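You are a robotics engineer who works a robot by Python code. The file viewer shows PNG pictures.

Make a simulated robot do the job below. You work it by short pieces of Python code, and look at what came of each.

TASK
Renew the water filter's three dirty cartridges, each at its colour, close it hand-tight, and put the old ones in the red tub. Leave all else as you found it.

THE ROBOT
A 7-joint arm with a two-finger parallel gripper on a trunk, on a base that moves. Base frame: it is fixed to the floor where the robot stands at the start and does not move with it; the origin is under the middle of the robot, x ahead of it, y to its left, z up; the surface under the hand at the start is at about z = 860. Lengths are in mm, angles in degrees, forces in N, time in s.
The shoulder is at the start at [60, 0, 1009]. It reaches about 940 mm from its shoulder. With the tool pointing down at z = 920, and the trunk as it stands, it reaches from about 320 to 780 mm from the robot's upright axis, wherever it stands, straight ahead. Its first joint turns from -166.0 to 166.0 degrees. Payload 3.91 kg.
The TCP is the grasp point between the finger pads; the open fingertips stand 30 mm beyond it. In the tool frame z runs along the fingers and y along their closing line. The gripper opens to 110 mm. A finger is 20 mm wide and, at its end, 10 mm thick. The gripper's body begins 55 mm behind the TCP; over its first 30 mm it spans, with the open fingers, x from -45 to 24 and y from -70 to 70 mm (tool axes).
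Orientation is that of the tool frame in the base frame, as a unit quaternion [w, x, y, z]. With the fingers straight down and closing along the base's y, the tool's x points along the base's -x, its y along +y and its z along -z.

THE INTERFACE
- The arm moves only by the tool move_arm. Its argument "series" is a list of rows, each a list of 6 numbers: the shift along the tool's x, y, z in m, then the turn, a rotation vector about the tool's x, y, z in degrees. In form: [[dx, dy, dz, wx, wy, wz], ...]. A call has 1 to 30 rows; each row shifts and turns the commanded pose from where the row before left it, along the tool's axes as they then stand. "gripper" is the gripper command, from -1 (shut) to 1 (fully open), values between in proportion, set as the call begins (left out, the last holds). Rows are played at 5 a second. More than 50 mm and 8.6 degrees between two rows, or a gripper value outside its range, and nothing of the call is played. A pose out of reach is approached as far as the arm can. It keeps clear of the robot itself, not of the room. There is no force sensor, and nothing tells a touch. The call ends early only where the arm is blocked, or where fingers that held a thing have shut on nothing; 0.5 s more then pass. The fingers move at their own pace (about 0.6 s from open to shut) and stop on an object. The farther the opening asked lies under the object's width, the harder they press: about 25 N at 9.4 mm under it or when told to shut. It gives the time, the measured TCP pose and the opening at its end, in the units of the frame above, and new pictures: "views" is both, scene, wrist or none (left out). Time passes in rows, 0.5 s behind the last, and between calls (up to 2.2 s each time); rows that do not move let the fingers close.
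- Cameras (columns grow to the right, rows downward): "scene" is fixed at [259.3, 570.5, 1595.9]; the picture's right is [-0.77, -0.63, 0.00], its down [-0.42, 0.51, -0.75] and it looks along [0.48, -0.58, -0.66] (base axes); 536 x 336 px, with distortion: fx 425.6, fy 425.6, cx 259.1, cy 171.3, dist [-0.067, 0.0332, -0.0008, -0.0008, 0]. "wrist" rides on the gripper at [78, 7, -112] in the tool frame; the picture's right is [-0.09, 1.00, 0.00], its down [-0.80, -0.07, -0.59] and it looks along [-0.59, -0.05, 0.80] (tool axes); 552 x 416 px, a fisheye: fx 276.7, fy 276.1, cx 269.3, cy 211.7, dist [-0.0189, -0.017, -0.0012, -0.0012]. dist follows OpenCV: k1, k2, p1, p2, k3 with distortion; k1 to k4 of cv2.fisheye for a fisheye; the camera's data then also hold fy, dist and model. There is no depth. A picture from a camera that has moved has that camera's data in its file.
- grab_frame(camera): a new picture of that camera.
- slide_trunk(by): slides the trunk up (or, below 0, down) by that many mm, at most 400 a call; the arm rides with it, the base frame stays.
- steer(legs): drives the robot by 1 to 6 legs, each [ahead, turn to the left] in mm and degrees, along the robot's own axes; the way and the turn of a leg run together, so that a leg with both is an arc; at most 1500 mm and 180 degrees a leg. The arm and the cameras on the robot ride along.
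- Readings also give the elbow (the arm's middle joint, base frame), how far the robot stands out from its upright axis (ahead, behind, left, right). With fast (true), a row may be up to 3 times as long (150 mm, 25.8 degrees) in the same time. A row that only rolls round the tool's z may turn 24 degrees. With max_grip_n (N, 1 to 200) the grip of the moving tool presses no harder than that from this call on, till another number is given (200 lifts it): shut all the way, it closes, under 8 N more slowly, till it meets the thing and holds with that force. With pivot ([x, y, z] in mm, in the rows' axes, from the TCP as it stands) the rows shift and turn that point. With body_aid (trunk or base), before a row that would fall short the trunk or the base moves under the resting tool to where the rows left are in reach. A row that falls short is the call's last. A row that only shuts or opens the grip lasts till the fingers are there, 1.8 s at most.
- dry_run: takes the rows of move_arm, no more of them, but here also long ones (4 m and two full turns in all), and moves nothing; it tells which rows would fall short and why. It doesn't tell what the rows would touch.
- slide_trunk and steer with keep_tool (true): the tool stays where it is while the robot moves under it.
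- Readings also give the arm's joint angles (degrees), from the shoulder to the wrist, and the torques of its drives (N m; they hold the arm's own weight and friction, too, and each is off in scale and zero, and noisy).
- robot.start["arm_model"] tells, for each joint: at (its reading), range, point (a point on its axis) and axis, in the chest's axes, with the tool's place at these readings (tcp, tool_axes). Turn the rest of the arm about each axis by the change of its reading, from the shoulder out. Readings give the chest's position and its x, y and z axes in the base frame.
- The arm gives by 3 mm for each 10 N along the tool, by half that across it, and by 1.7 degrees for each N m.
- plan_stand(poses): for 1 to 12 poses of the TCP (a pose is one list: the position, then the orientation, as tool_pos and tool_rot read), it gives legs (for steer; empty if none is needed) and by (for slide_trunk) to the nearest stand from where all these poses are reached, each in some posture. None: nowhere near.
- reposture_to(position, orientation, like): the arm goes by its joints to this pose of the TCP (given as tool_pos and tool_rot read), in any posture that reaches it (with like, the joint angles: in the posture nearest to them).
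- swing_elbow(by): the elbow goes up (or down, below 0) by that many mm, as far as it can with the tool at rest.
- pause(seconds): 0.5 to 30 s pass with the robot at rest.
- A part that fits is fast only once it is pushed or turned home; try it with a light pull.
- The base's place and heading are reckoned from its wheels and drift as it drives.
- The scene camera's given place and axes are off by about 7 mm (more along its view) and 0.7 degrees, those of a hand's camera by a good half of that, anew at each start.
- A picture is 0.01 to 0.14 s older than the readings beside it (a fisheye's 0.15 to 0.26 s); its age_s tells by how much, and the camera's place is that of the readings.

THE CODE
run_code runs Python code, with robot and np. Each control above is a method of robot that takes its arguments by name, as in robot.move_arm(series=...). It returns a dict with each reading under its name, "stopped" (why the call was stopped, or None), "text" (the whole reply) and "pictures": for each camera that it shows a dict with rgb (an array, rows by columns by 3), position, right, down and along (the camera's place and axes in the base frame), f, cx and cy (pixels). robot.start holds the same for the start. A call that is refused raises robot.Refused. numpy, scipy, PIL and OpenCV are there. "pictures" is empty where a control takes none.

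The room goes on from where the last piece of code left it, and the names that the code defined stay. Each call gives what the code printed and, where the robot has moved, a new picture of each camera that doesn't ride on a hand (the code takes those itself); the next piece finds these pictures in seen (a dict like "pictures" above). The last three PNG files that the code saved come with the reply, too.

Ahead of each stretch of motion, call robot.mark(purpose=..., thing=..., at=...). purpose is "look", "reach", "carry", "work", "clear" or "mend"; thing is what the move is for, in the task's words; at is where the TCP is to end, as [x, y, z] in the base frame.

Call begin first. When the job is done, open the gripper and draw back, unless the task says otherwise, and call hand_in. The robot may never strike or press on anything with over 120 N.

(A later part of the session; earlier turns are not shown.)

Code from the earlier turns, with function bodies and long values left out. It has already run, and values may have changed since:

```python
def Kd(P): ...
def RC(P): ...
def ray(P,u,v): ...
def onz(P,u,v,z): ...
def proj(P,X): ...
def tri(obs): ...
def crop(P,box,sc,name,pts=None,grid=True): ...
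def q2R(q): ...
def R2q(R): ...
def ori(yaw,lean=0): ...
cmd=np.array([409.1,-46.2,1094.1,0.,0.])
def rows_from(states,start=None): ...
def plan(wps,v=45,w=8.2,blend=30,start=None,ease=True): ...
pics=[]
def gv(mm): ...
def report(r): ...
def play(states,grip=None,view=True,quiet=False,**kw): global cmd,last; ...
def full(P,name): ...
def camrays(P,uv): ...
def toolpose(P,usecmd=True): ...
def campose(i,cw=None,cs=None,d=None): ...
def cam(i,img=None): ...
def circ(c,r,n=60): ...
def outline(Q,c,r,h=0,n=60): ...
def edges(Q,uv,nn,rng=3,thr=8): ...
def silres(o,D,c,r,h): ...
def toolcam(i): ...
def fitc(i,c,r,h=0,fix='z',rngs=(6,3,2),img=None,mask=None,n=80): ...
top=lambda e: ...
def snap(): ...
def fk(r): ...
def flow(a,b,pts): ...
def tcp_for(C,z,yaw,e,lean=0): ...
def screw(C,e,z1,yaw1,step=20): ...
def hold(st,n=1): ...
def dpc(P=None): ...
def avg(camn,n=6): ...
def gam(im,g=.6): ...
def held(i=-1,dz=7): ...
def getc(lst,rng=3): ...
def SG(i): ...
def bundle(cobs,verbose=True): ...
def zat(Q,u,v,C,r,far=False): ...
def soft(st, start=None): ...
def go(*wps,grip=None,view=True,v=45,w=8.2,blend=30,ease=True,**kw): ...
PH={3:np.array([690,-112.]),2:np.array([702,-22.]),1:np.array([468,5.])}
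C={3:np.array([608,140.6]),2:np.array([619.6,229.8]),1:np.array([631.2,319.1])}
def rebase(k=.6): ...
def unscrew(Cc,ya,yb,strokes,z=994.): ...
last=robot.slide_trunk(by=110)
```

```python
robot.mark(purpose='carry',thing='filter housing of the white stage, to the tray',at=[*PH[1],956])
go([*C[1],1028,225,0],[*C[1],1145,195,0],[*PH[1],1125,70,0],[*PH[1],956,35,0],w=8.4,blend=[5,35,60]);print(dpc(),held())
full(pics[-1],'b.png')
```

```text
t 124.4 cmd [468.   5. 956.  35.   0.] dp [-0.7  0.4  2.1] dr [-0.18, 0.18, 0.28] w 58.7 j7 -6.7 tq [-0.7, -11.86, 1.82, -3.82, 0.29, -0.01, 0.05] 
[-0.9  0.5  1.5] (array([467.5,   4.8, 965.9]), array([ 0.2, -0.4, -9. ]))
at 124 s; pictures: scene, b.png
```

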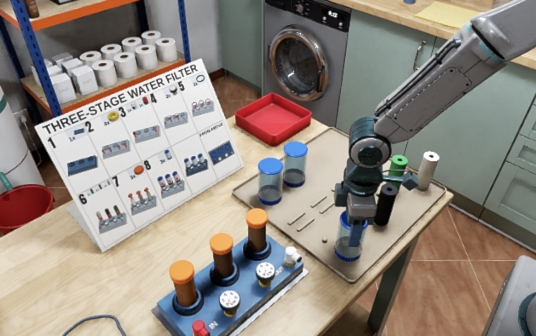

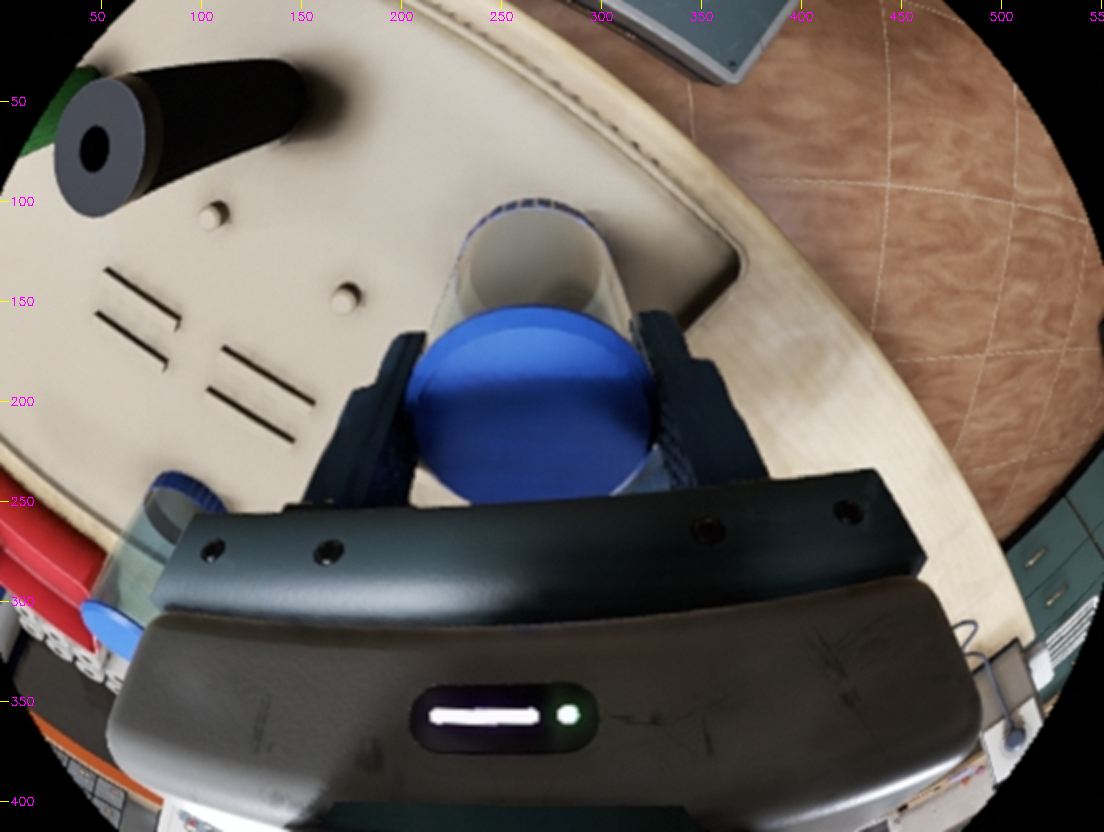

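```python
PH[1]=np.array([467.3,5.2]);ih1=len(pics)-1
robot.mark(purpose='clear',thing='filter housing of the white stage',at=[*PH[1],1040])
play([cmd.copy()],grip=72,view=False)
Y=-7.6
robot.mark(purpose='reach',thing='orange cap of the green stage',at=[*C[3],1016])
go([*PH[1],1060,25,0],[*C[3],1065,Y,0],[*C[3],1040,Y,0],blend=25);print(rebase(.7))
print(fitc(-1,[*C[3],997],21,0,'z',rngs=(3,2,2))[:3])
crop(pics[-1],(180,60,540,260),3.5,'b.png');crop(avg('scene'),(150,195,300,325),8,'a.png')
for i,pp in ((23,[(102,120.5),(145.5,113.5),(145.8,120.5),(107,144.5),(149.5,139.7),(150,146)]),(24,[(146,91),(180.5,87.5),(180.7,92.3),(147.5,109.5),(181.7,106.5),(182,111)])):
    print([onz(cam(i),*p,868) for p in pp])
print(tri([(cam(23),145.5,113.5),(cam(24),180.5,87.5),(cam('s'),298,230.3)]))
```

```text
t 125.7 cmd [468.   5. 956.  35.   0.] dp [-0.5 -1.5 -0.8] dr [-0.18, 0.18, 0.28] w 72.1 j7 -6.7 tq [-0.26, -14.19, 1.94, -5.03, 0.0, 0.05, 0.02] 
t 128.2 cmd [ 608.   140.6 1040.    -7.6    0. ] dp [-0.5  0.2  0.5] dr [-0.11, 0.12, 0.03] w 72.1 j7 37.6 tq [-0.06, -20.18, 2.71, -6.84, 0.05, -0.06, 0.03] 
[-0.2  0.3  0.3]
(array([608.2, 140.8, 997. ]), 21.19, 0.2)
[array([573.5, -29. , 868. ]), array([580.1,  24.7, 868. ]), array([587.3,  22.8, 868. ]), array([601.3, -33.1, 868. ]), array([608.1,  20.4, 868. ]), array([614.9,  18.7, 868. ])]
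[array([574.4, -28.1, 868. ]), array([580.8,  24. , 868. ]), array([587.6,  23. , 868. ]), array([602.2, -32.5, 868. ]), array([608.3,  20.2, 868. ]), array([614.9,  19.3, 868. ])]
(array([580.3,  25.8, 871.2]), [0.8, 0.7, 0.7])
at 128 s; pictures: scene, b.png, a.png
```

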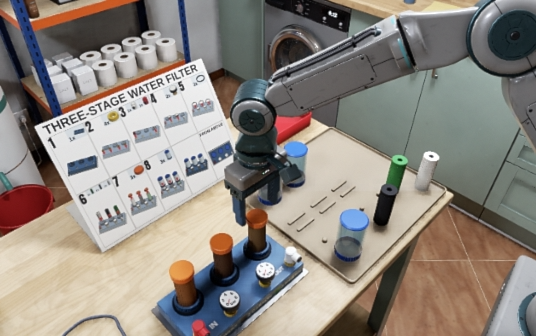

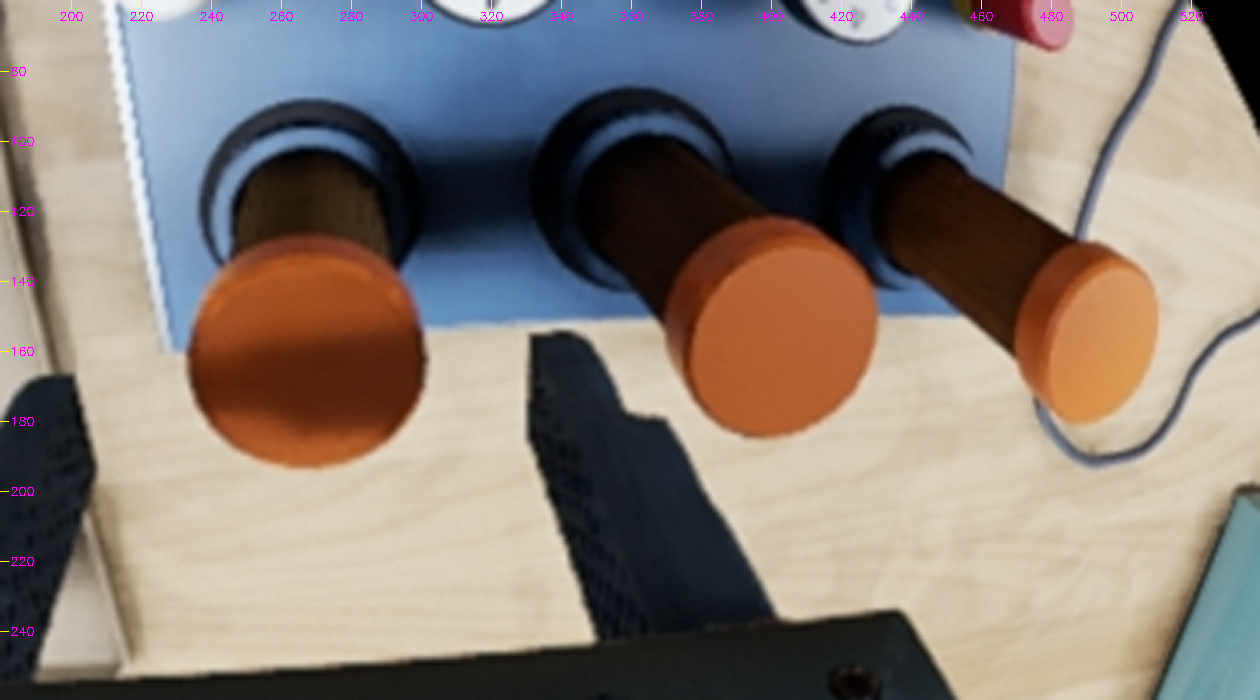

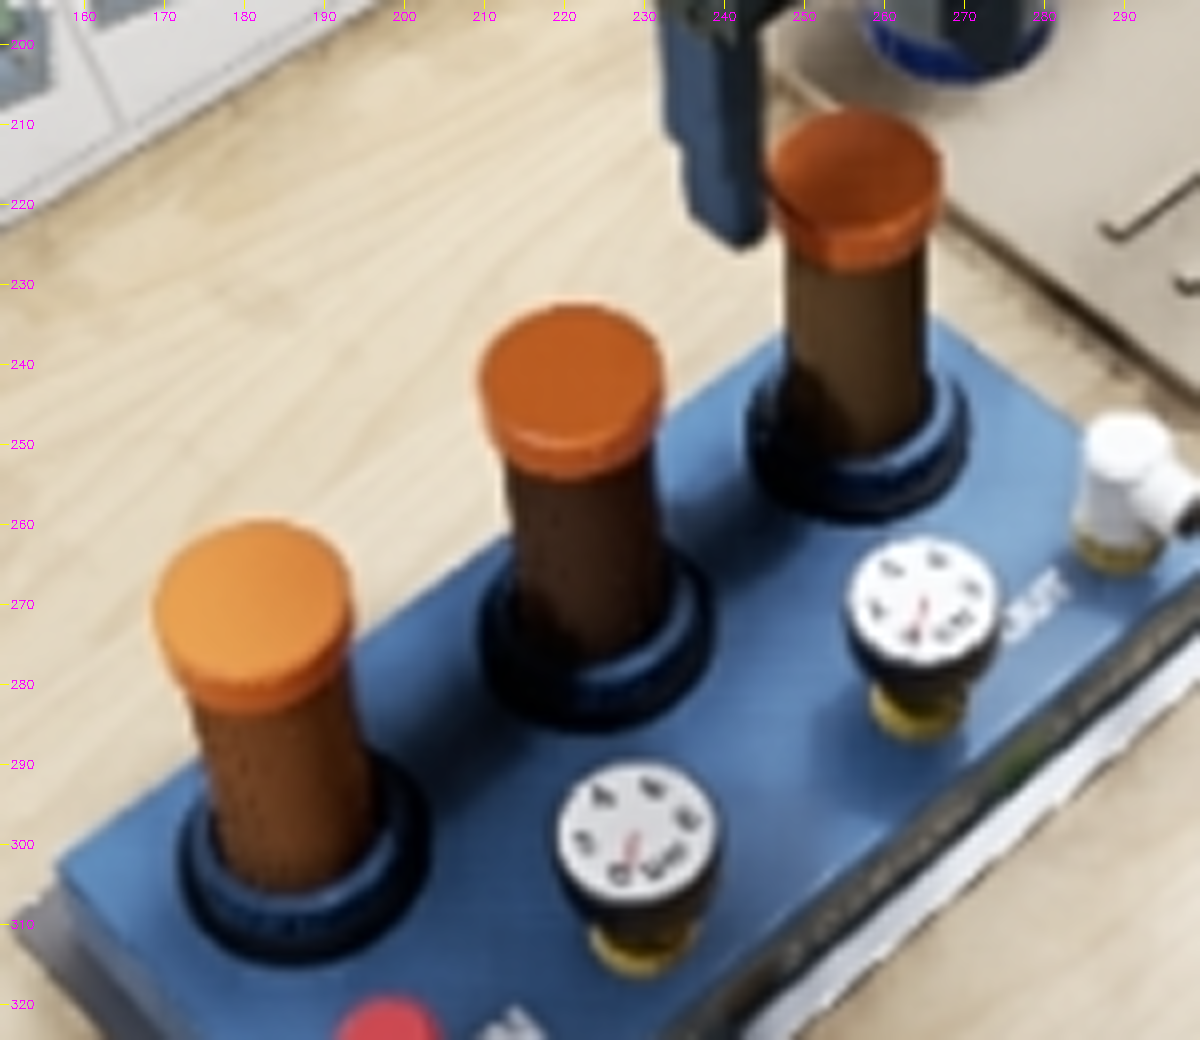

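```python
icap=len(pics)-1
print(zat(cam(-1),268,126.7,C[3],21),zat(cam(-1),268,101.8,C[3],19))
go([*C[3],1016,Y,0],grip=56,v=20,view=False)
play([cmd.copy()],grip=0)
robot.mark(purpose='carry',thing='orange cap of the green stage, to the tray',at=[576,-142.8,899])
go([*C[3],1021,Y,0],ease=False,view=False)
go([*C[3],1045,Y,0],v=15)
crop(pics[-1],(180,60,400,260),4,'b.png');crop(avg('scene'),(200,170,300,280),8,'a.png')
```

```text
986.2166534535786 909.1258751243489
t 129.2 cmd [ 608.   140.6 1016.    -7.6    0. ] dp [-1.1 -1.3 -0.3] dr [-0.11, 0.12, 0.03] w 56.5 j7 38.2 tq [-0.72, -20.48, 2.51, -7.17, -0.03, -0.06, 0.03] 
t 130.3 cmd [ 608.   140.6 1016.    -7.6    0. ] dp [-1.1 -1.2  0.1] dr [-0.11, 0.12, 0.03] w 42.3 j7 38.1 tq [-0.59, -20.02, 2.15, -6.67, -0.01, -0.05, 0.08] 
t 130.9 cmd [ 608.   140.6 1021.    -7.6    0. ] dp [ 0.1 -0.5  0.2] dr [-0.11, 0.12, 0.03] w 42.3 j7 38.0 tq [-0.57, -19.94, 2.64, -7.21, 0.08, 0.07, 0.05] 
t 132.3 cmd [ 608.   140.6 1045.    -7.6    0. ] dp [-0.9  0.1  0.5] dr [-0.11, 0.12, 0.03] w 42.3 j7 37.1 tq [-0.87, -20.25, 2.59, -7.29, 0.08, 0.13, 0.08]
at 132 s; pictures: scene, b.png, a.png
```

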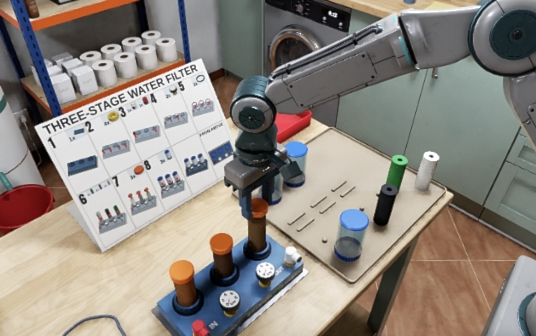

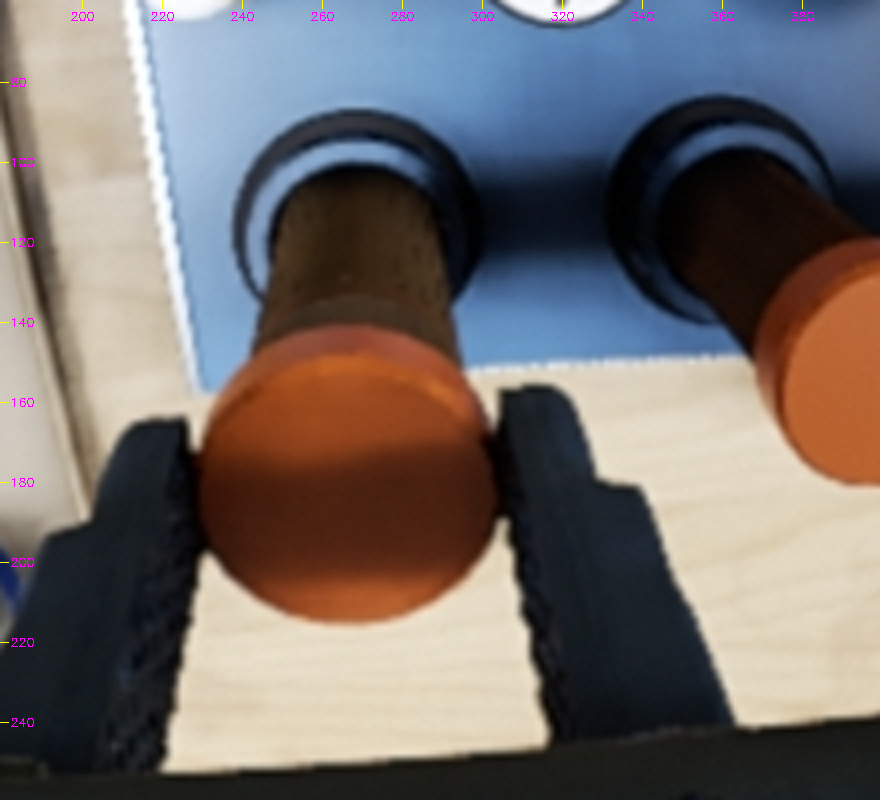

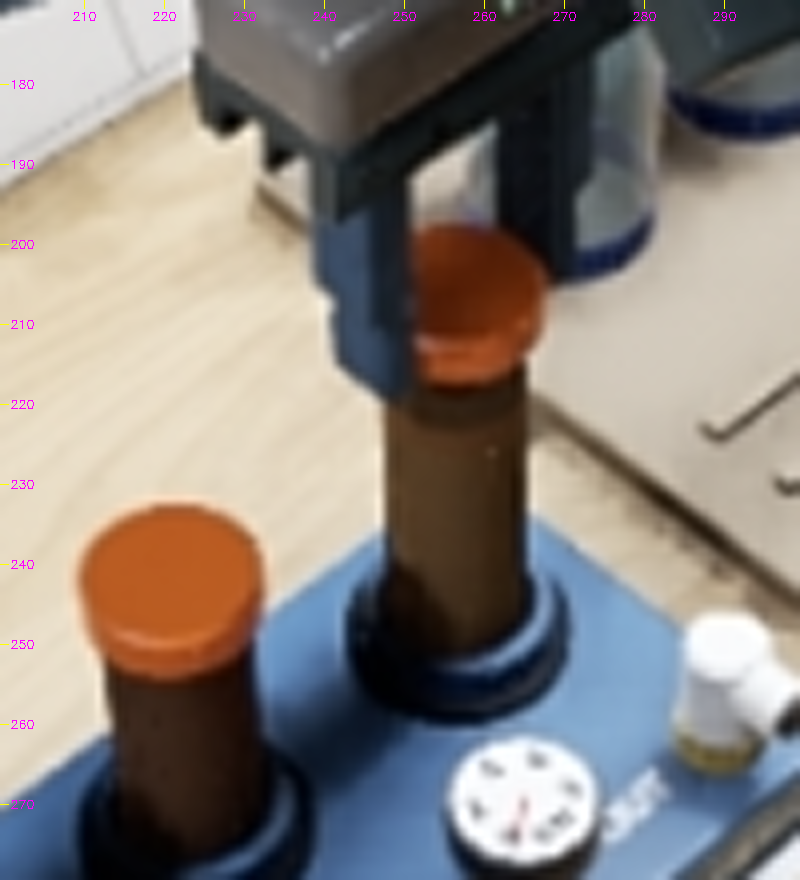

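```python
print(zat(cam(-1),268,133,C[3],18),zat(cam('s'),256.5,223,C[3],18),proj(cam('s'),[cam(0)['position'],cam(0)['position']-[0,0,20]]))
def capheld(i=-1):
    p,Rm=pics[i].setdefault('pose',toolpose(pics[i]));c,r,res,e=fitc(i,p+Rm.apply([0,0,19]),21.2,0,'r',rngs=(3,2,2));return c,Rm.inv().apply(c-p),res
print(capheld())
PC={3:np.array([576,-142.6]),2:np.array([585.2,-73.2]),1:np.array([594.4,-3.8])}
go([*C[3],1075,Y,0],[*PC[3],1030,Y,0],[*PC[3],902,Y,0],blend=[25,50],view=False)
go([*PC[3],898.5,Y,0],ease=False);print(dpc(),capheld())
full(pics[-1],'b.png')
```

```text
993.731769706973 997.2946121817737 [[460.7 139.5]
 [456.9 149.5]]
(array([ 607.9,  140.3, 1026.1]), array([-0.5, -0.2, 19.3]), 0.24)
t 135.1 cmd [ 576.  -142.6  902.    -7.6    0. ] dp [-0.7 -1.3 -1.6] dr [-0.11, 0.12, 0.03] w 42.3 j7 11.9 tq [-0.77, -20.87, 1.83, -4.78, -0.01, 0.18, 0.11] 
t 135.7 cmd [ 576.  -142.6  898.5   -7.6    0. ] dp [-0.2 -1.2  1.8] dr [-0.45, 0.14, 0.15] w 42.3 j7 12.1 tq [-0.43, -18.29, 2.11, -5.82, -0.09, -0.53, -0.02] 
[ 0.5 -1.4  1.7] (array([ 576.7, -143.9,  880.3]), array([-0.4, -0.3, 19.2]), 0.27)
at 136 s; pictures: scene, b.png
```

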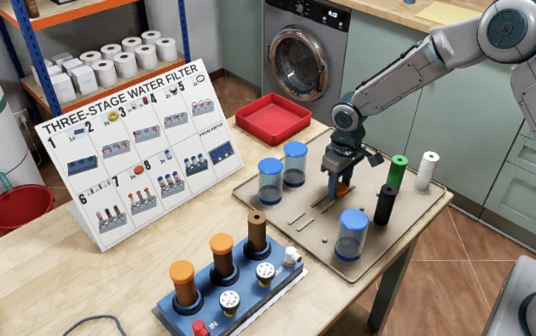

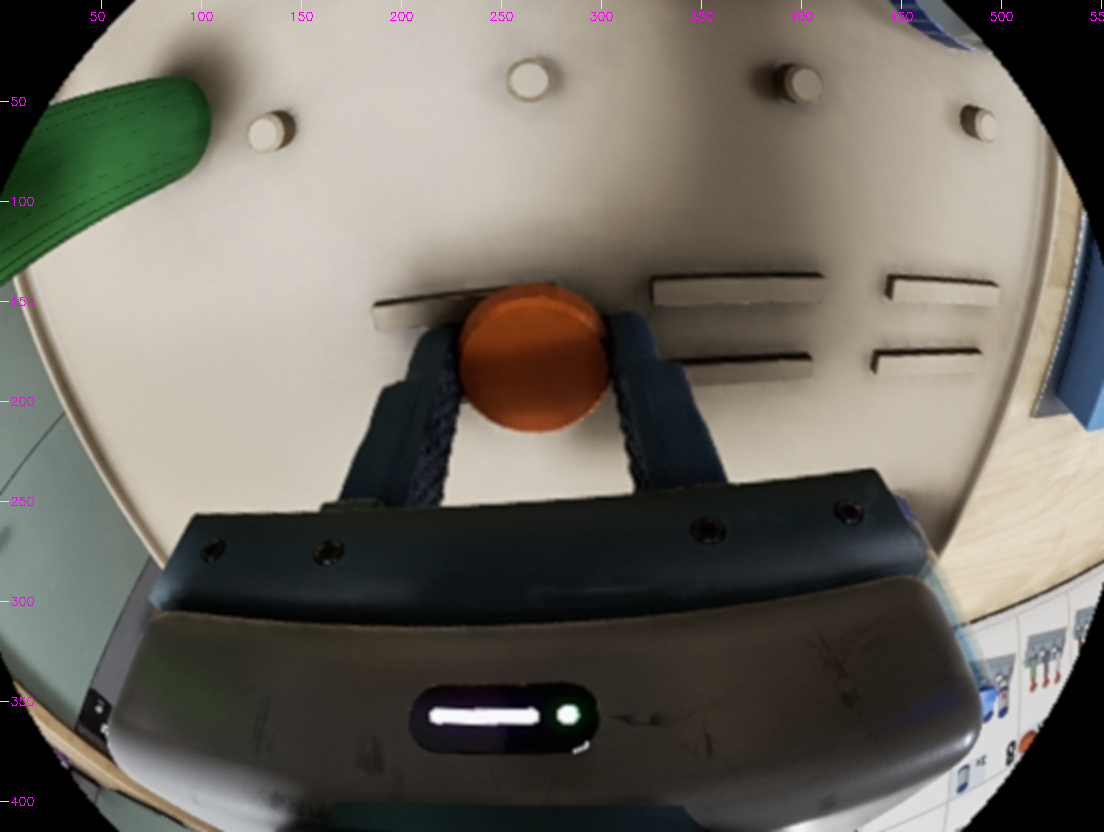

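```python
Q=cam(-1)
for p in [(186,153),(187,165),(277,142),(326,139),(326,152),(411,138),(409,150.5),(446,138.5),(445,149),(499,142.5),(496,152),(405.5,177.5),(404,186.5)]:print(p,onz(Q,*p,869.5))
crop(gam(pics[-1]['rgb']),(170,110,510,220),4,'a.png')
```

```text
(186, 153) [ 552.  -185.1  869.5]
(187, 165) [ 559.4 -187.3  869.5]
(277, 142) [ 558.  -133.7  869.5]
(326, 139) [ 561.6 -107.1  869.5]
(326, 152) [ 569.4 -108.1  869.5]
(411, 138) [568.7 -55.4 869.5]
(409, 150.5) [576.8 -56.7 869.5]
(446, 138.5) [571.8 -29.1 869.5]
(445, 149) [579.1 -29.3 869.5]
(499, 142.5) [579.   23.9 869.5]
(496, 152) [586.5  21.8 869.5]
(405.5, 177.5) [595.4 -58.6 869.5]
(404, 186.5) [602.1 -59.4 869.5]
at 136 s; pictures: a.png
```

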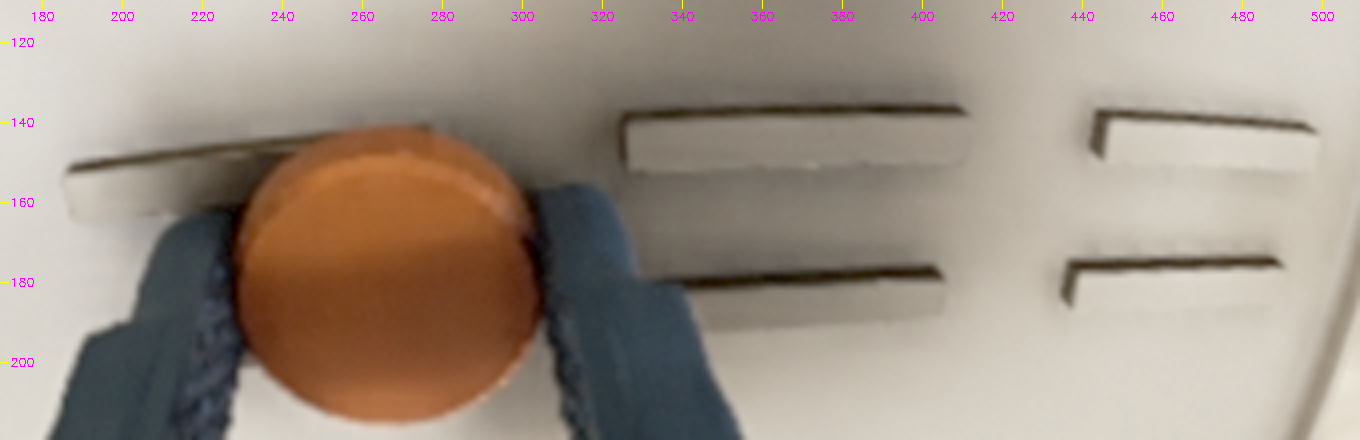

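```python
PC={3:np.array([572.1,-161.8]),2:np.array([582.4,-83.5]),1:np.array([593,-4.8])}
cmd[:3]+=[0,-1,-1]
robot.mark(purpose='carry',thing='orange cap of the green stage, to the tray',at=[*PC[3],899.5])
play([[575.5,-147,904,Y,0],[572.5,-159,904,Y,0],[*PC[3],899.3,Y,0]])
play([cmd.copy()],grip=56);print(rebase(),capheld());capon={3:capheld()[0]}
def cap_off(k,frm):
    robot.mark(purpose='reach',thing='orange cap of the %s stage'%col[k],at=[*C[k],1016])
    go([*frm,1062,Y,0],[*C[k],1075,Y,0],[*C[k],1016,Y,0],blend=[45,28]);rebase();c,t,res=capheld();print(c,t,res)
    assert abs(t[0])<3 and abs(t[1])<3
    play([[*C[k],1016,Y,0]],grip=0)
    robot.mark(purpose='carry',thing='orange cap of the %s stage, to the tray'%col[k],at=[*PC[k],899.5])
    go([*C[k],1040,Y,0],v=14);print(rebase(),capheld())
col={1:'white',2:'black',3:'green'}
cap_off(2,PC[3])
crop(pics[-1],(120,60,440,260),4,'b.png')
```

```text
t 136.6 cmd [ 572.1 -161.8  899.3   -7.6    0. ] dp [0.7 1.4 2.4] dr [-0.22, 0.13, 0.26] w 42.3 j7 9.8 tq [-0.93, -19.67, 1.4, -5.61, -0.08, -0.11, 0.08] 
t 137.2 cmd [ 572.1 -161.8  899.3   -7.6    0. ] dp [1.1 0.5 1.1] dr [-0.11, 0.12, 0.26] w 55.9 j7 9.7 tq [-1.3, -21.37, 1.79, -5.86, -0.05, 0.1, 0.11] 
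[ 1.  -0.2  0.7] (array([ 573.4, -162. ,  879.9]), array([-0.7,  0.1, 19.9]), 0.29)
t 141.0 cmd [ 619.9  230.1 1016.    -7.6    0. ] dp [-1.7  0.7 -0.2] dr [-0.22, 0.13, 0.26] w 55.9 j7 45.4 tq [-0.4, -22.62, 2.89, -7.05, 0.08, -0.05, 0.03] 
[621.  228.4 994. ] [-2.1 -1.7 22.3] 0.2
t 142.0 cmd [ 619.9  230.1 1016.    -7.6    0. ] dp [-1.1  0.4  1.5] dr [-0.22, 0.13, 0.26] w 42.1 j7 45.3 tq [-0.68, -21.79, 2.72, -7.2, 0.05, 0.03, 0.04] 
t 143.4 cmd [ 619.9  230.1 1040.    -7.6    0. ] dp [0.6 1.4 0.9] dr [-0.22, 0.13, 0.26] w 42.1 j7 44.6 tq [-0.95, -22.18, 2.87, -7.63, 0.09, 0.1, 0.02] 
[1.1 0.3 0.1] (array([ 622.2,  229.8, 1020.1]), array([-1.7, -0.2, 20. ]), 0.22)
at 143 s; pictures: scene, b.png
```

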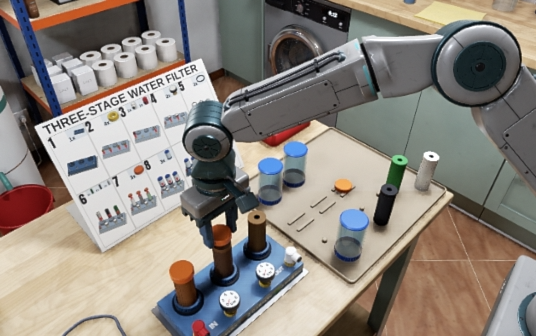

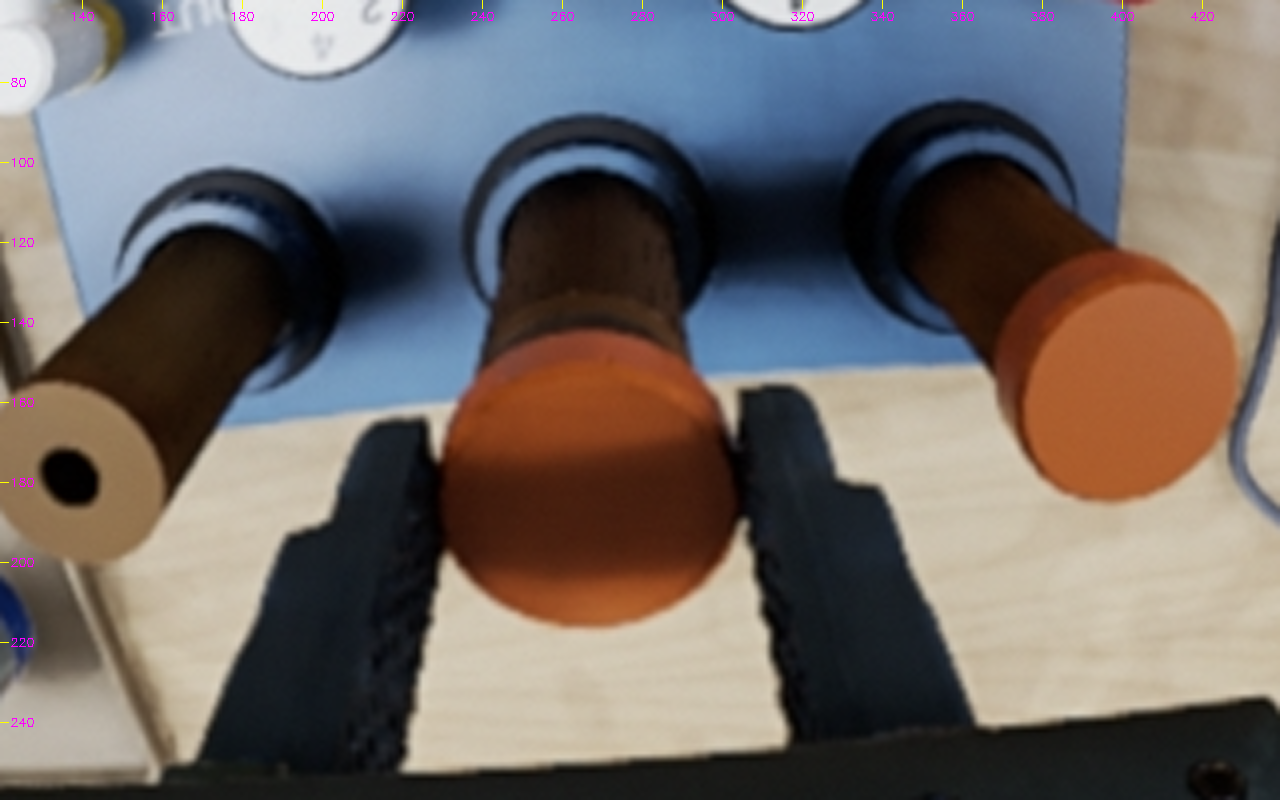

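```python
def cap_down(k):
    t=capheld()[1];p=tcp_for(PC[k],900,Y,(t[0]+.4,0))
    go([*C[k],1078,Y,0],[*p[:2],1045,Y,0],[*p[:2],880+t[2],Y,0],blend=[25,50]);print(dpc())
    play([cmd.copy()],grip=56);print(rebase(),capheld());capon[k]=capheld()[0]
cap_down(2)
cap_off(1,PC[2])
crop(pics[-1],(20,60,340,260),4,'b.png')
```

```text
t 146.8 cmd [581.1 -83.3 900.   -7.6   0. ] dp [0.2 1.5 1. ] dr [-0.11, 0.12, 0.26] w 42.1 j7 20.1 tq [-0.7, -20.87, 2.36, -5.19, -0.01, -0.07, 0.12] 
[1.1 0.2 0.7]
t 147.4 cmd [581.1 -83.3 900.   -7.6   0. ] dp [-0.   1.6  0.9] dr [-0.22, 0.13, 0.26] w 55.9 j7 20.2 tq [-0.5, -20.51, 2.42, -5.4, 0.05, 0.01, 0.05] 
[0.9 0.2 0.6] (array([583.2, -83. , 879.9]), array([-1.5,  0.4, 20.4]), 0.39)
t 151.2 cmd [ 632.   318.5 1016.    -7.6    0. ] dp [-1.4 -0.2  0.6] dr [-0.22, 0.13, 0.15] w 55.9 j7 50.4 tq [-0.04, -24.62, 3.04, -7.0, 0.09, -0.04, 0.03] 
[633.6 318.2 996.8] [-2.4  0.4 19.6] 0.21
t 152.0 cmd [ 632.   318.5 1016.    -7.6    0. ] dp [-1.9  1.  -1.1] dr [-0.22, 0.13, 0.15] w 42.1 j7 50.3 tq [-1.02, -23.52, 2.66, -7.54, 0.05, 0.12, 0.0] 
t 153.5 cmd [ 632.   318.5 1040.    -7.6    0. ] dp [-0.3  1.4  0.1] dr [-0.22, 0.13, 0.15] w 42.1 j7 49.7 tq [-0.93, -23.93, 2.55, -7.79, -0.01, 0.11, 0.06] 
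[-0.4  1.6 -0.3] (array([ 633.4,  319.1, 1020.5]), array([-1.7, -0.1, 19.3]), 0.26)
at 154 s; pictures: scene, b.png
```

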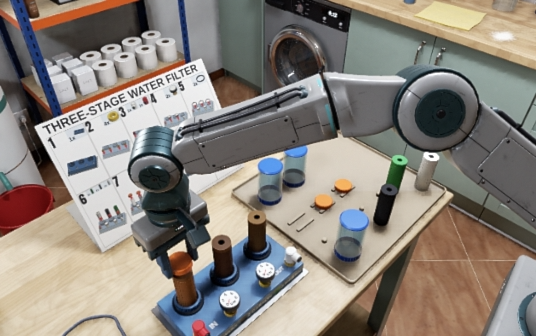

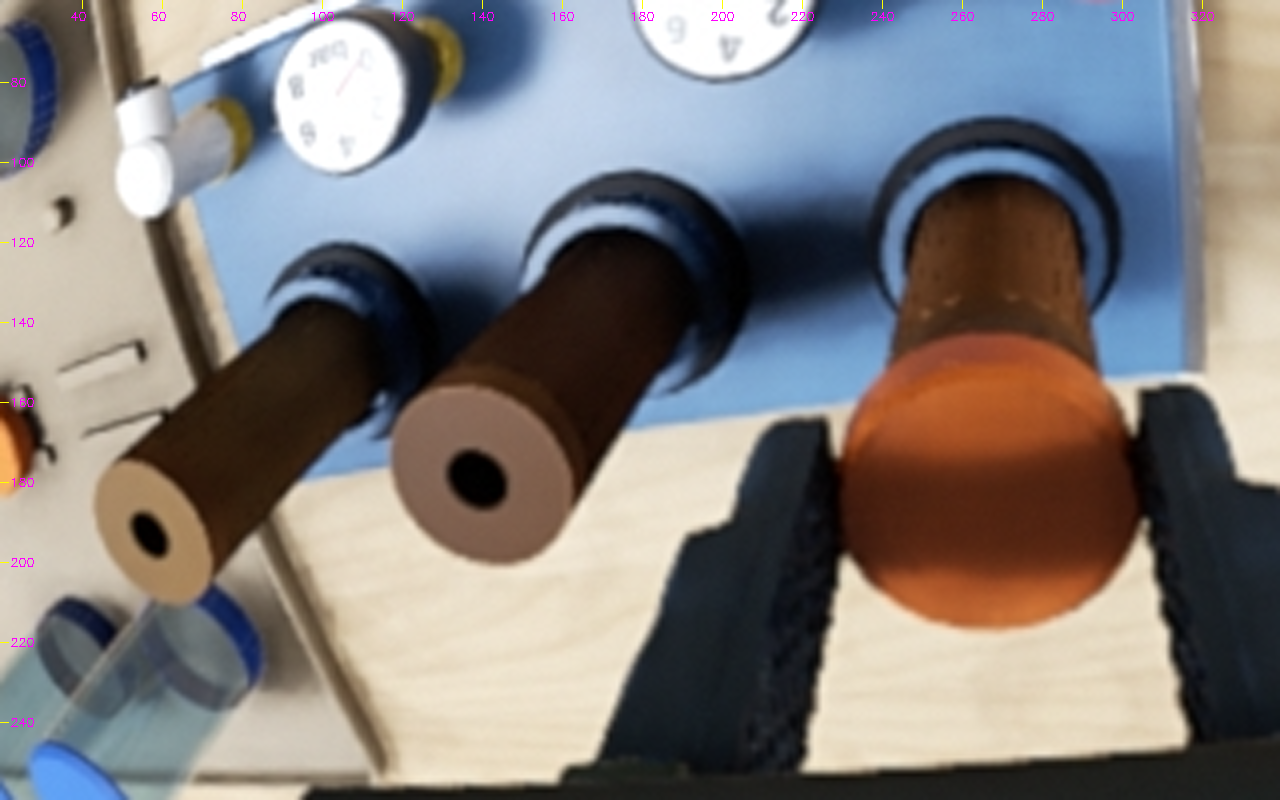

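```python
cap_down(1)
TB={3:np.array([888,-283.5,-19.]),2:np.array([834,-325,-22.]),1:np.array([845,-231,-9.])}
LN=50
for k in (3,2,1):
    print(robot.dry_run(series=rows_from(np.array([[*PC[1],1060,Y,10],[*C[k],1060,0,LN],[*C[k],973,0,LN],[*C[k],1110,0,LN],[*TB[k][:2],1080,TB[k][2],LN],[*TB[k][:2],938,TB[k][2],LN]],float)))['text'])
```

```text
t 156.6 cmd [591.7  -4.6 899.3  -7.6   0. ] dp [-0.1 -0.7  2. ] dr [-0.11, 0.12, 0.26] w 42.1 j7 28.0 tq [-1.28, -18.49, 2.82, -5.57, 0.2, -0.31, 0.04] 
[ 0.3 -1.6  1.5]
t 157.2 cmd [591.7  -4.6 899.3  -7.6   0. ] dp [ 0.4 -0.4  1.1] dr [0.02, 0.34, 0.26] w 56.0 j7 27.8 tq [-1.23, -18.75, 2.48, -4.62, 0.09, -0.27, 0.13] 
[ 0.7 -1.1  1.1] (array([593.4,  -5.1, 879.7]), array([-1.3,  0.4, 20.2]), 0.26)
every row is in reach
every row is in reach
every row is in reach
at 157 s; pictures: scene
```

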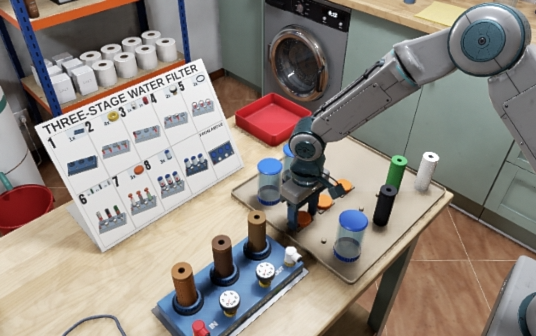

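```python
def settle():
    global last
    last=robot.pause(seconds=.5);return snap()
def cartheld(i=-1,guess=None,r=18.3):
    p,Rm=pics[i].setdefault('pose',toolpose(pics[i]));c,r,res,e=fitc(i,guess,r,0,'r',rngs=(4,3,2),mask=top);return c,Rm.inv().apply(c-p),res
robot.mark(purpose='reach',thing='old cartridge of the green stage',at=[*C[3],973])
go([*cmd[:2],950,Y,0],[*cmd[:2],1065,-5,20],[*C[3],1065,0,46],[*C[3],973,0,LN],blend=[10,40,25]);print(rebase(),last['joint angles'])
full(pics[-1],'b.png')
```

```text
t 160.4 cmd [608.  140.6 973.    0.   50. ] dp [ 1.5 -0.8  0.1] dr [0.01, 0.1, 0.51] w 56.1 j7 150.4 tq [-0.6, -17.38, 1.36, -4.76, -0.3, 0.84, 0.1] 
[ 1.6 -0.6 -0. ] [-4.8, 35.5, 17.5, 122.9, -140.9, 34.2, 150.4]
at 160 s; pictures: scene, b.png
```

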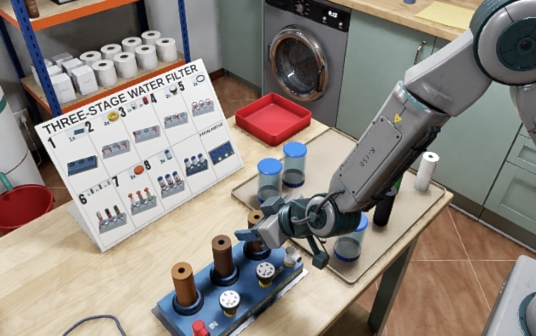

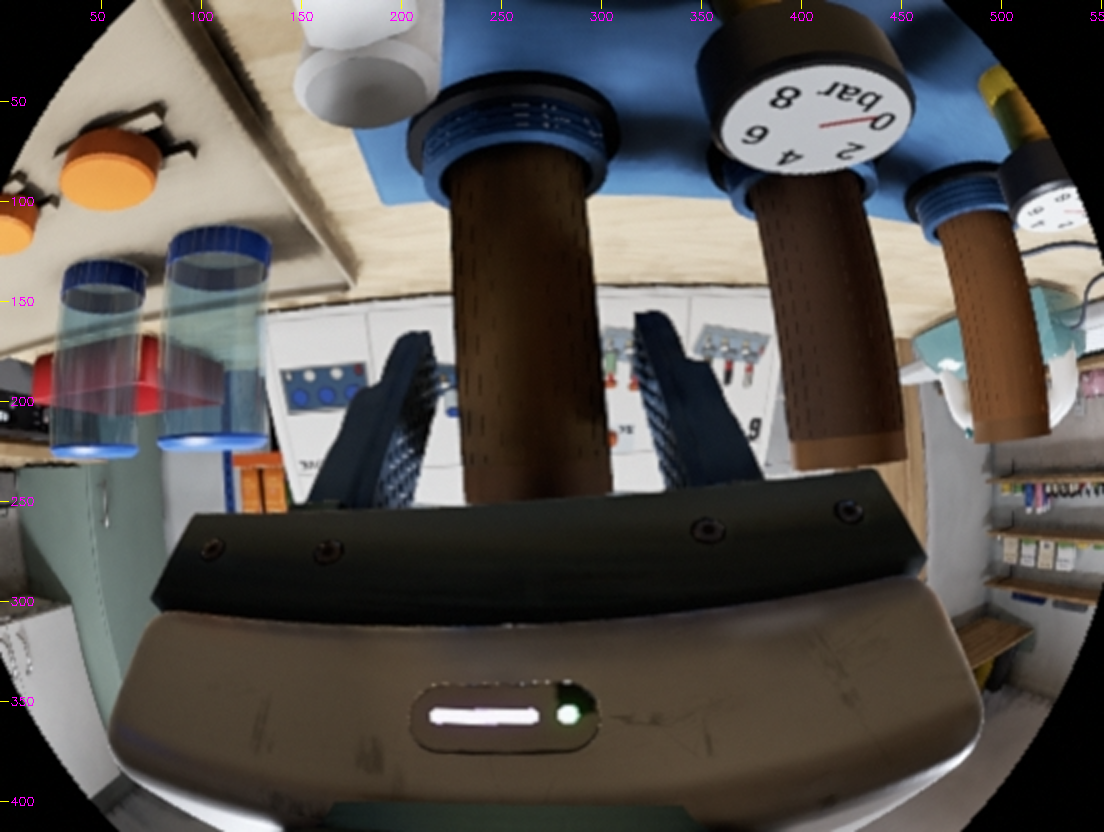

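```python
play([cmd.copy()],grip=0);ilean=len(pics)-1
robot.mark(purpose='carry',thing='old cartridge of the green stage, to the red tub',at=[*TB[3][:2],942])
x,y=cmd[:2]
go([x,y,979,0,LN],ease=False,view=False)
go([x,y,1025,0,LN],v=18)
st=plan([[x,y,1115,-6,LN],[750,-70,1110,-24,LN],[*TB[3][:2],1070,-22,LN],[*TB[3][:2],1005,-20,LN]],blend=[40,60,40])
print(robot.dry_run(series=rows_from(st))['text'])
full(pics[-1],'b.png');crop(avg('scene'),(200,170,300,280),8,'a.png')
```

```text
t 161.0 cmd [608.9 140.3 973.    0.   50. ] dp [0.5 0.8 0.1] dr [-0.05, 0.05, 0.1] w 35.0 j7 150.3 tq [-0.26, -17.74, 0.88, -4.77, -0.13, 0.74, 0.08] 
t 161.6 cmd [608.9 140.3 979.    0.   50. ] dp [-1.6 -0.5 -0.2] dr [0.01, 0.1, 0.26] w 35.0 j7 149.9 tq [-0.68, -18.17, 0.79, -5.45, -0.18, 0.79, 0.02] 
t 163.2 cmd [ 608.9  140.3 1025.     0.    50. ] dp [-0.8 -0.4  0.6] dr [0.01, 0.1, 0.26] w 35.0 j7 143.4 tq [-0.28, -17.09, 0.72, -6.06, -0.25, 0.87, 0.08] 
every row is in reach
at 163 s; pictures: scene, b.png, a.png
```

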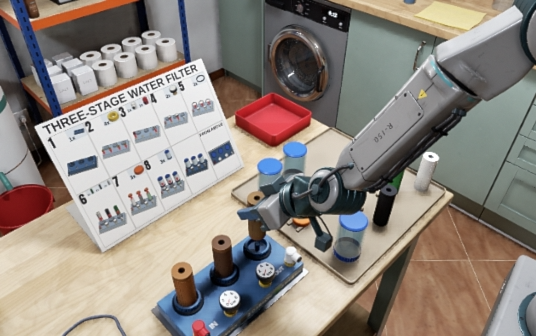

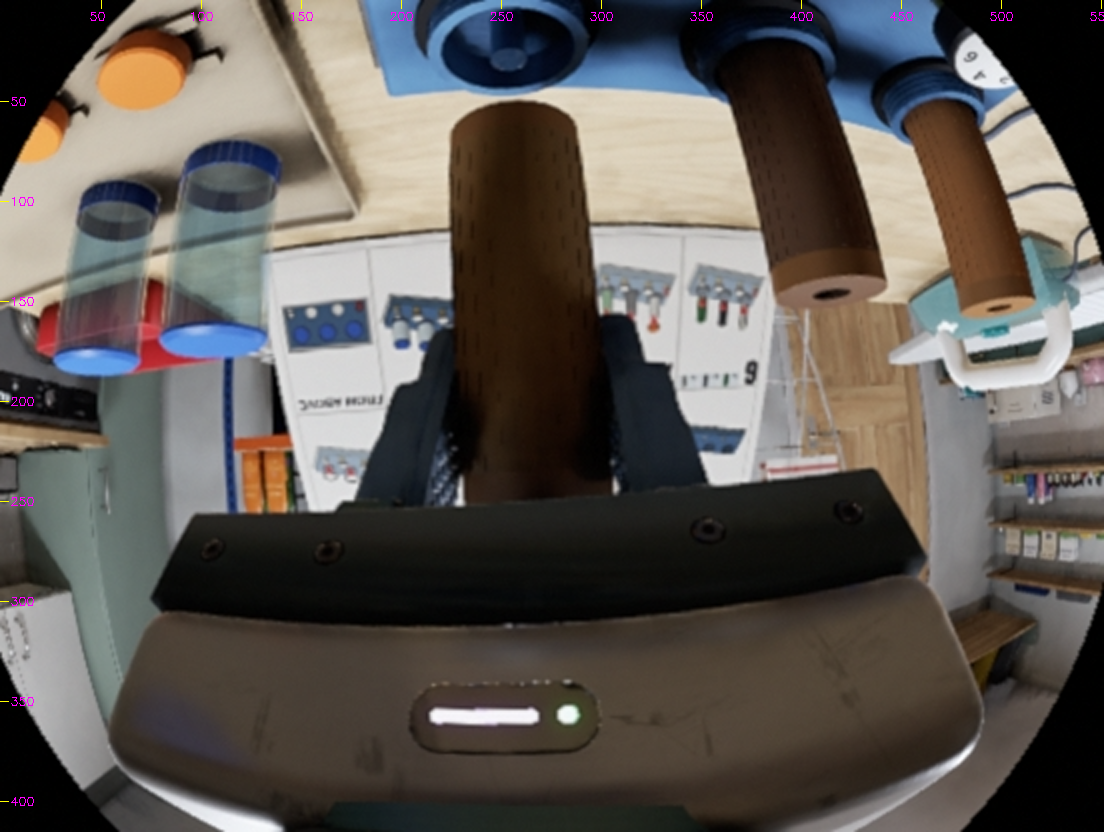

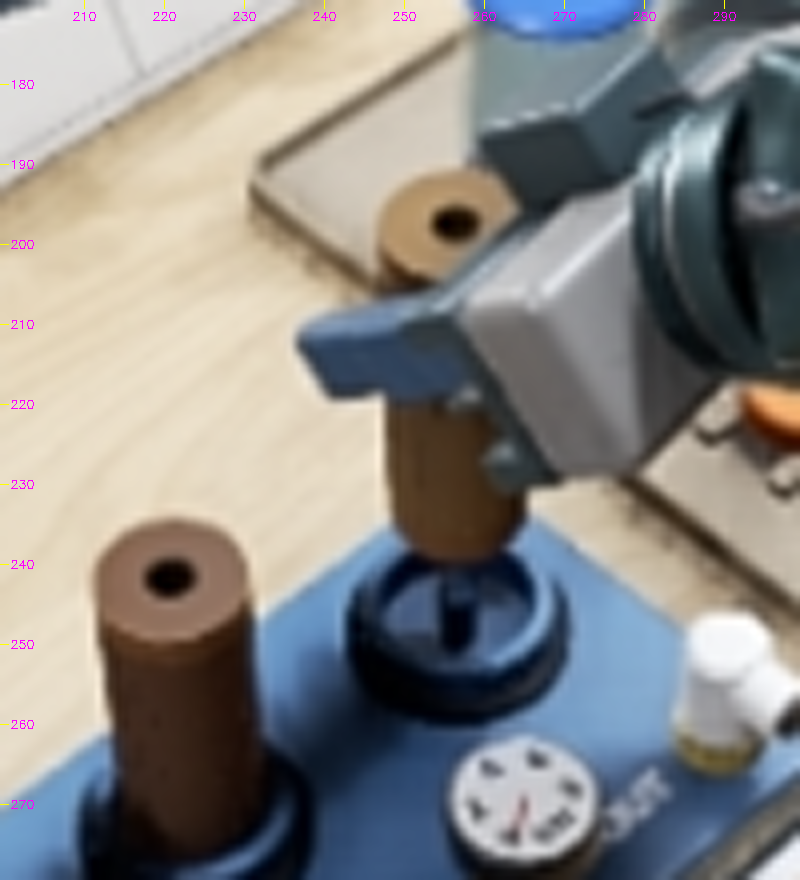

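```python
play(soft(st));print(rebase(),last['joint angles'])
full(pics[-1],'b.png')
Q=cam(-1)
tc=np.array([888,-283.5]);tu=np.array([.9936,-.113]);tv=np.array([.113,.9936])
rim=[[*(tc+a*tu+b*tv),905] for a in np.linspace(-85,85,18) for b in np.linspace(-85,85,18) if max(abs(a),abs(b))>84]
crop(pics[-1],(0,0,552,270),2.5,'a.png',proj(Q,rim))
```

```text
t 167.3 cmd [ 888.  -283.5 1005.   -20.    50. ] dp [-0.2 -0.8 -0.7] dr [-0.15, -0.09, 0.11] w 35.0 j7 23.9 tq [-0.96, -29.27, 2.72, -8.41, -0.16, -0.83, 0.02] 
[-0.2 -1.1 -1.3] [27.7, 73.9, 31.7, 36.0, -50.3, 26.9, 23.9]
at 167 s; pictures: scene, b.png, a.png
```

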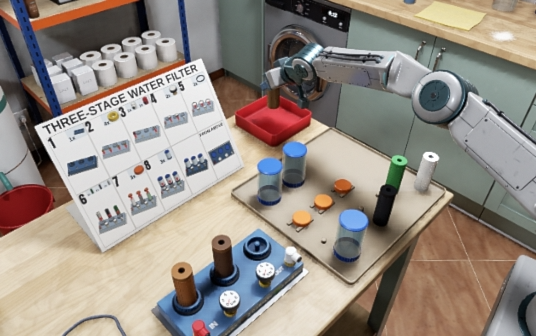

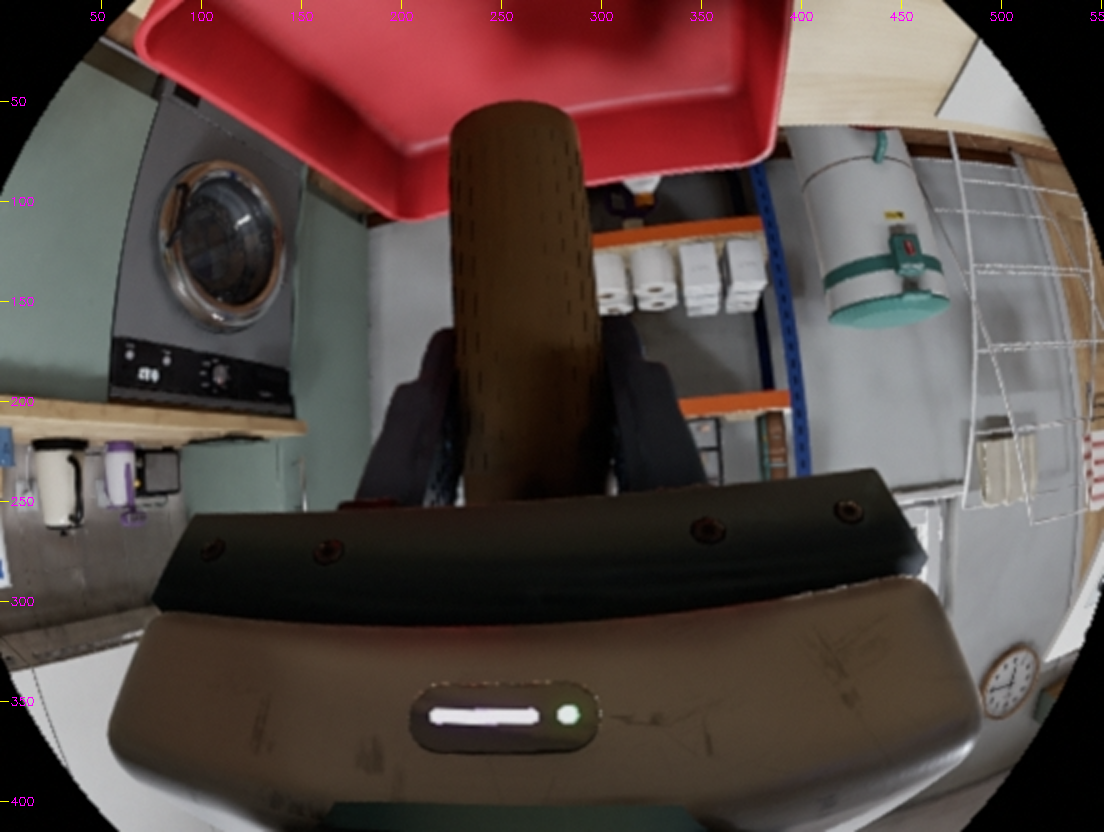

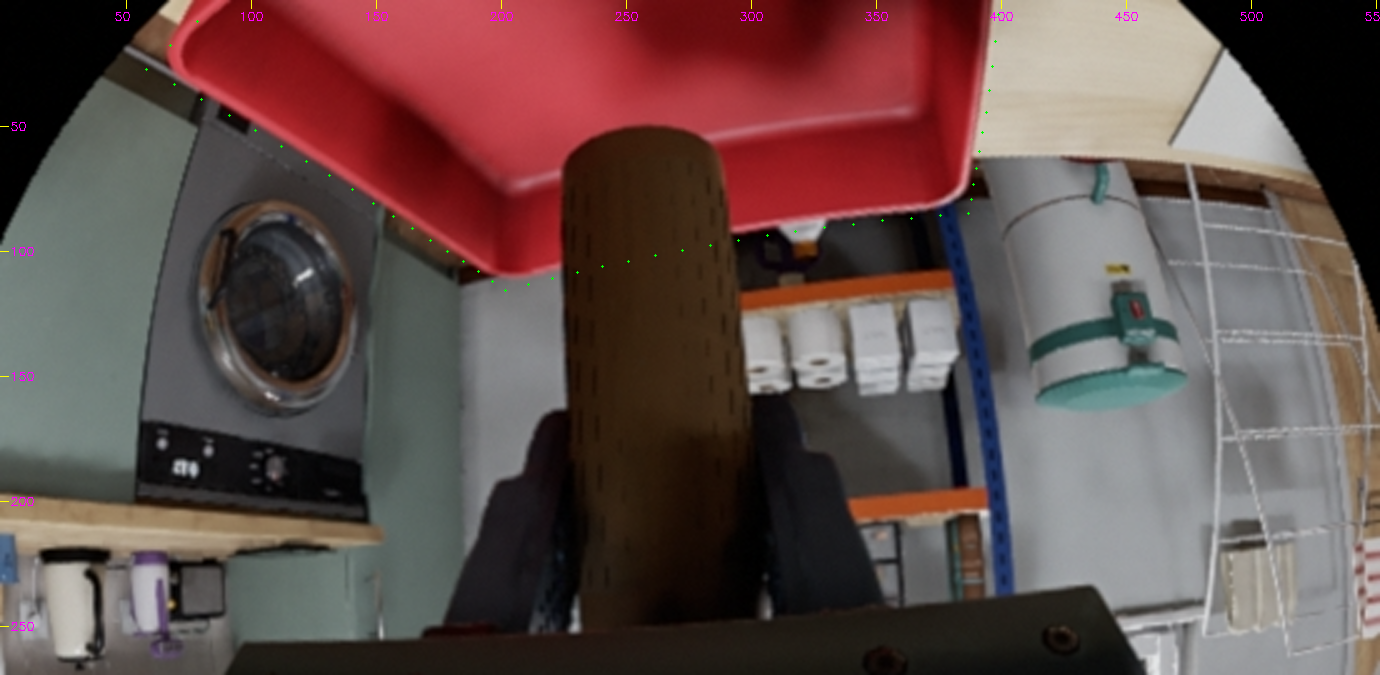

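```python
TB[3]=np.array([900,-287,-20.])
robot.mark(purpose='carry',thing='old cartridge of the green stage, to the red tub',at=[900,-287,941])
go([900,-287,960,-20,LN],[900,-287,941,-20,LN],v=22,blend=15);print(dpc(),last['joint angles'])
full(pics[-1],'b.png')
```

```text
t 169.4 cmd [ 900. -287.  941.  -20.   50.] dp [-0.1  3.1  0. ] dr [-0.14, -0.04, 0.13] w 34.4 j7 17.2 tq [-0.61, -29.7, 1.77, -8.13, -0.12, -0.95, 0.04] 
[-0.   2.9 -1. ] [24.4, 84.7, 33.8, 22.3, -48.2, 27.6, 17.2]
at 170 s; pictures: scene, b.png
```

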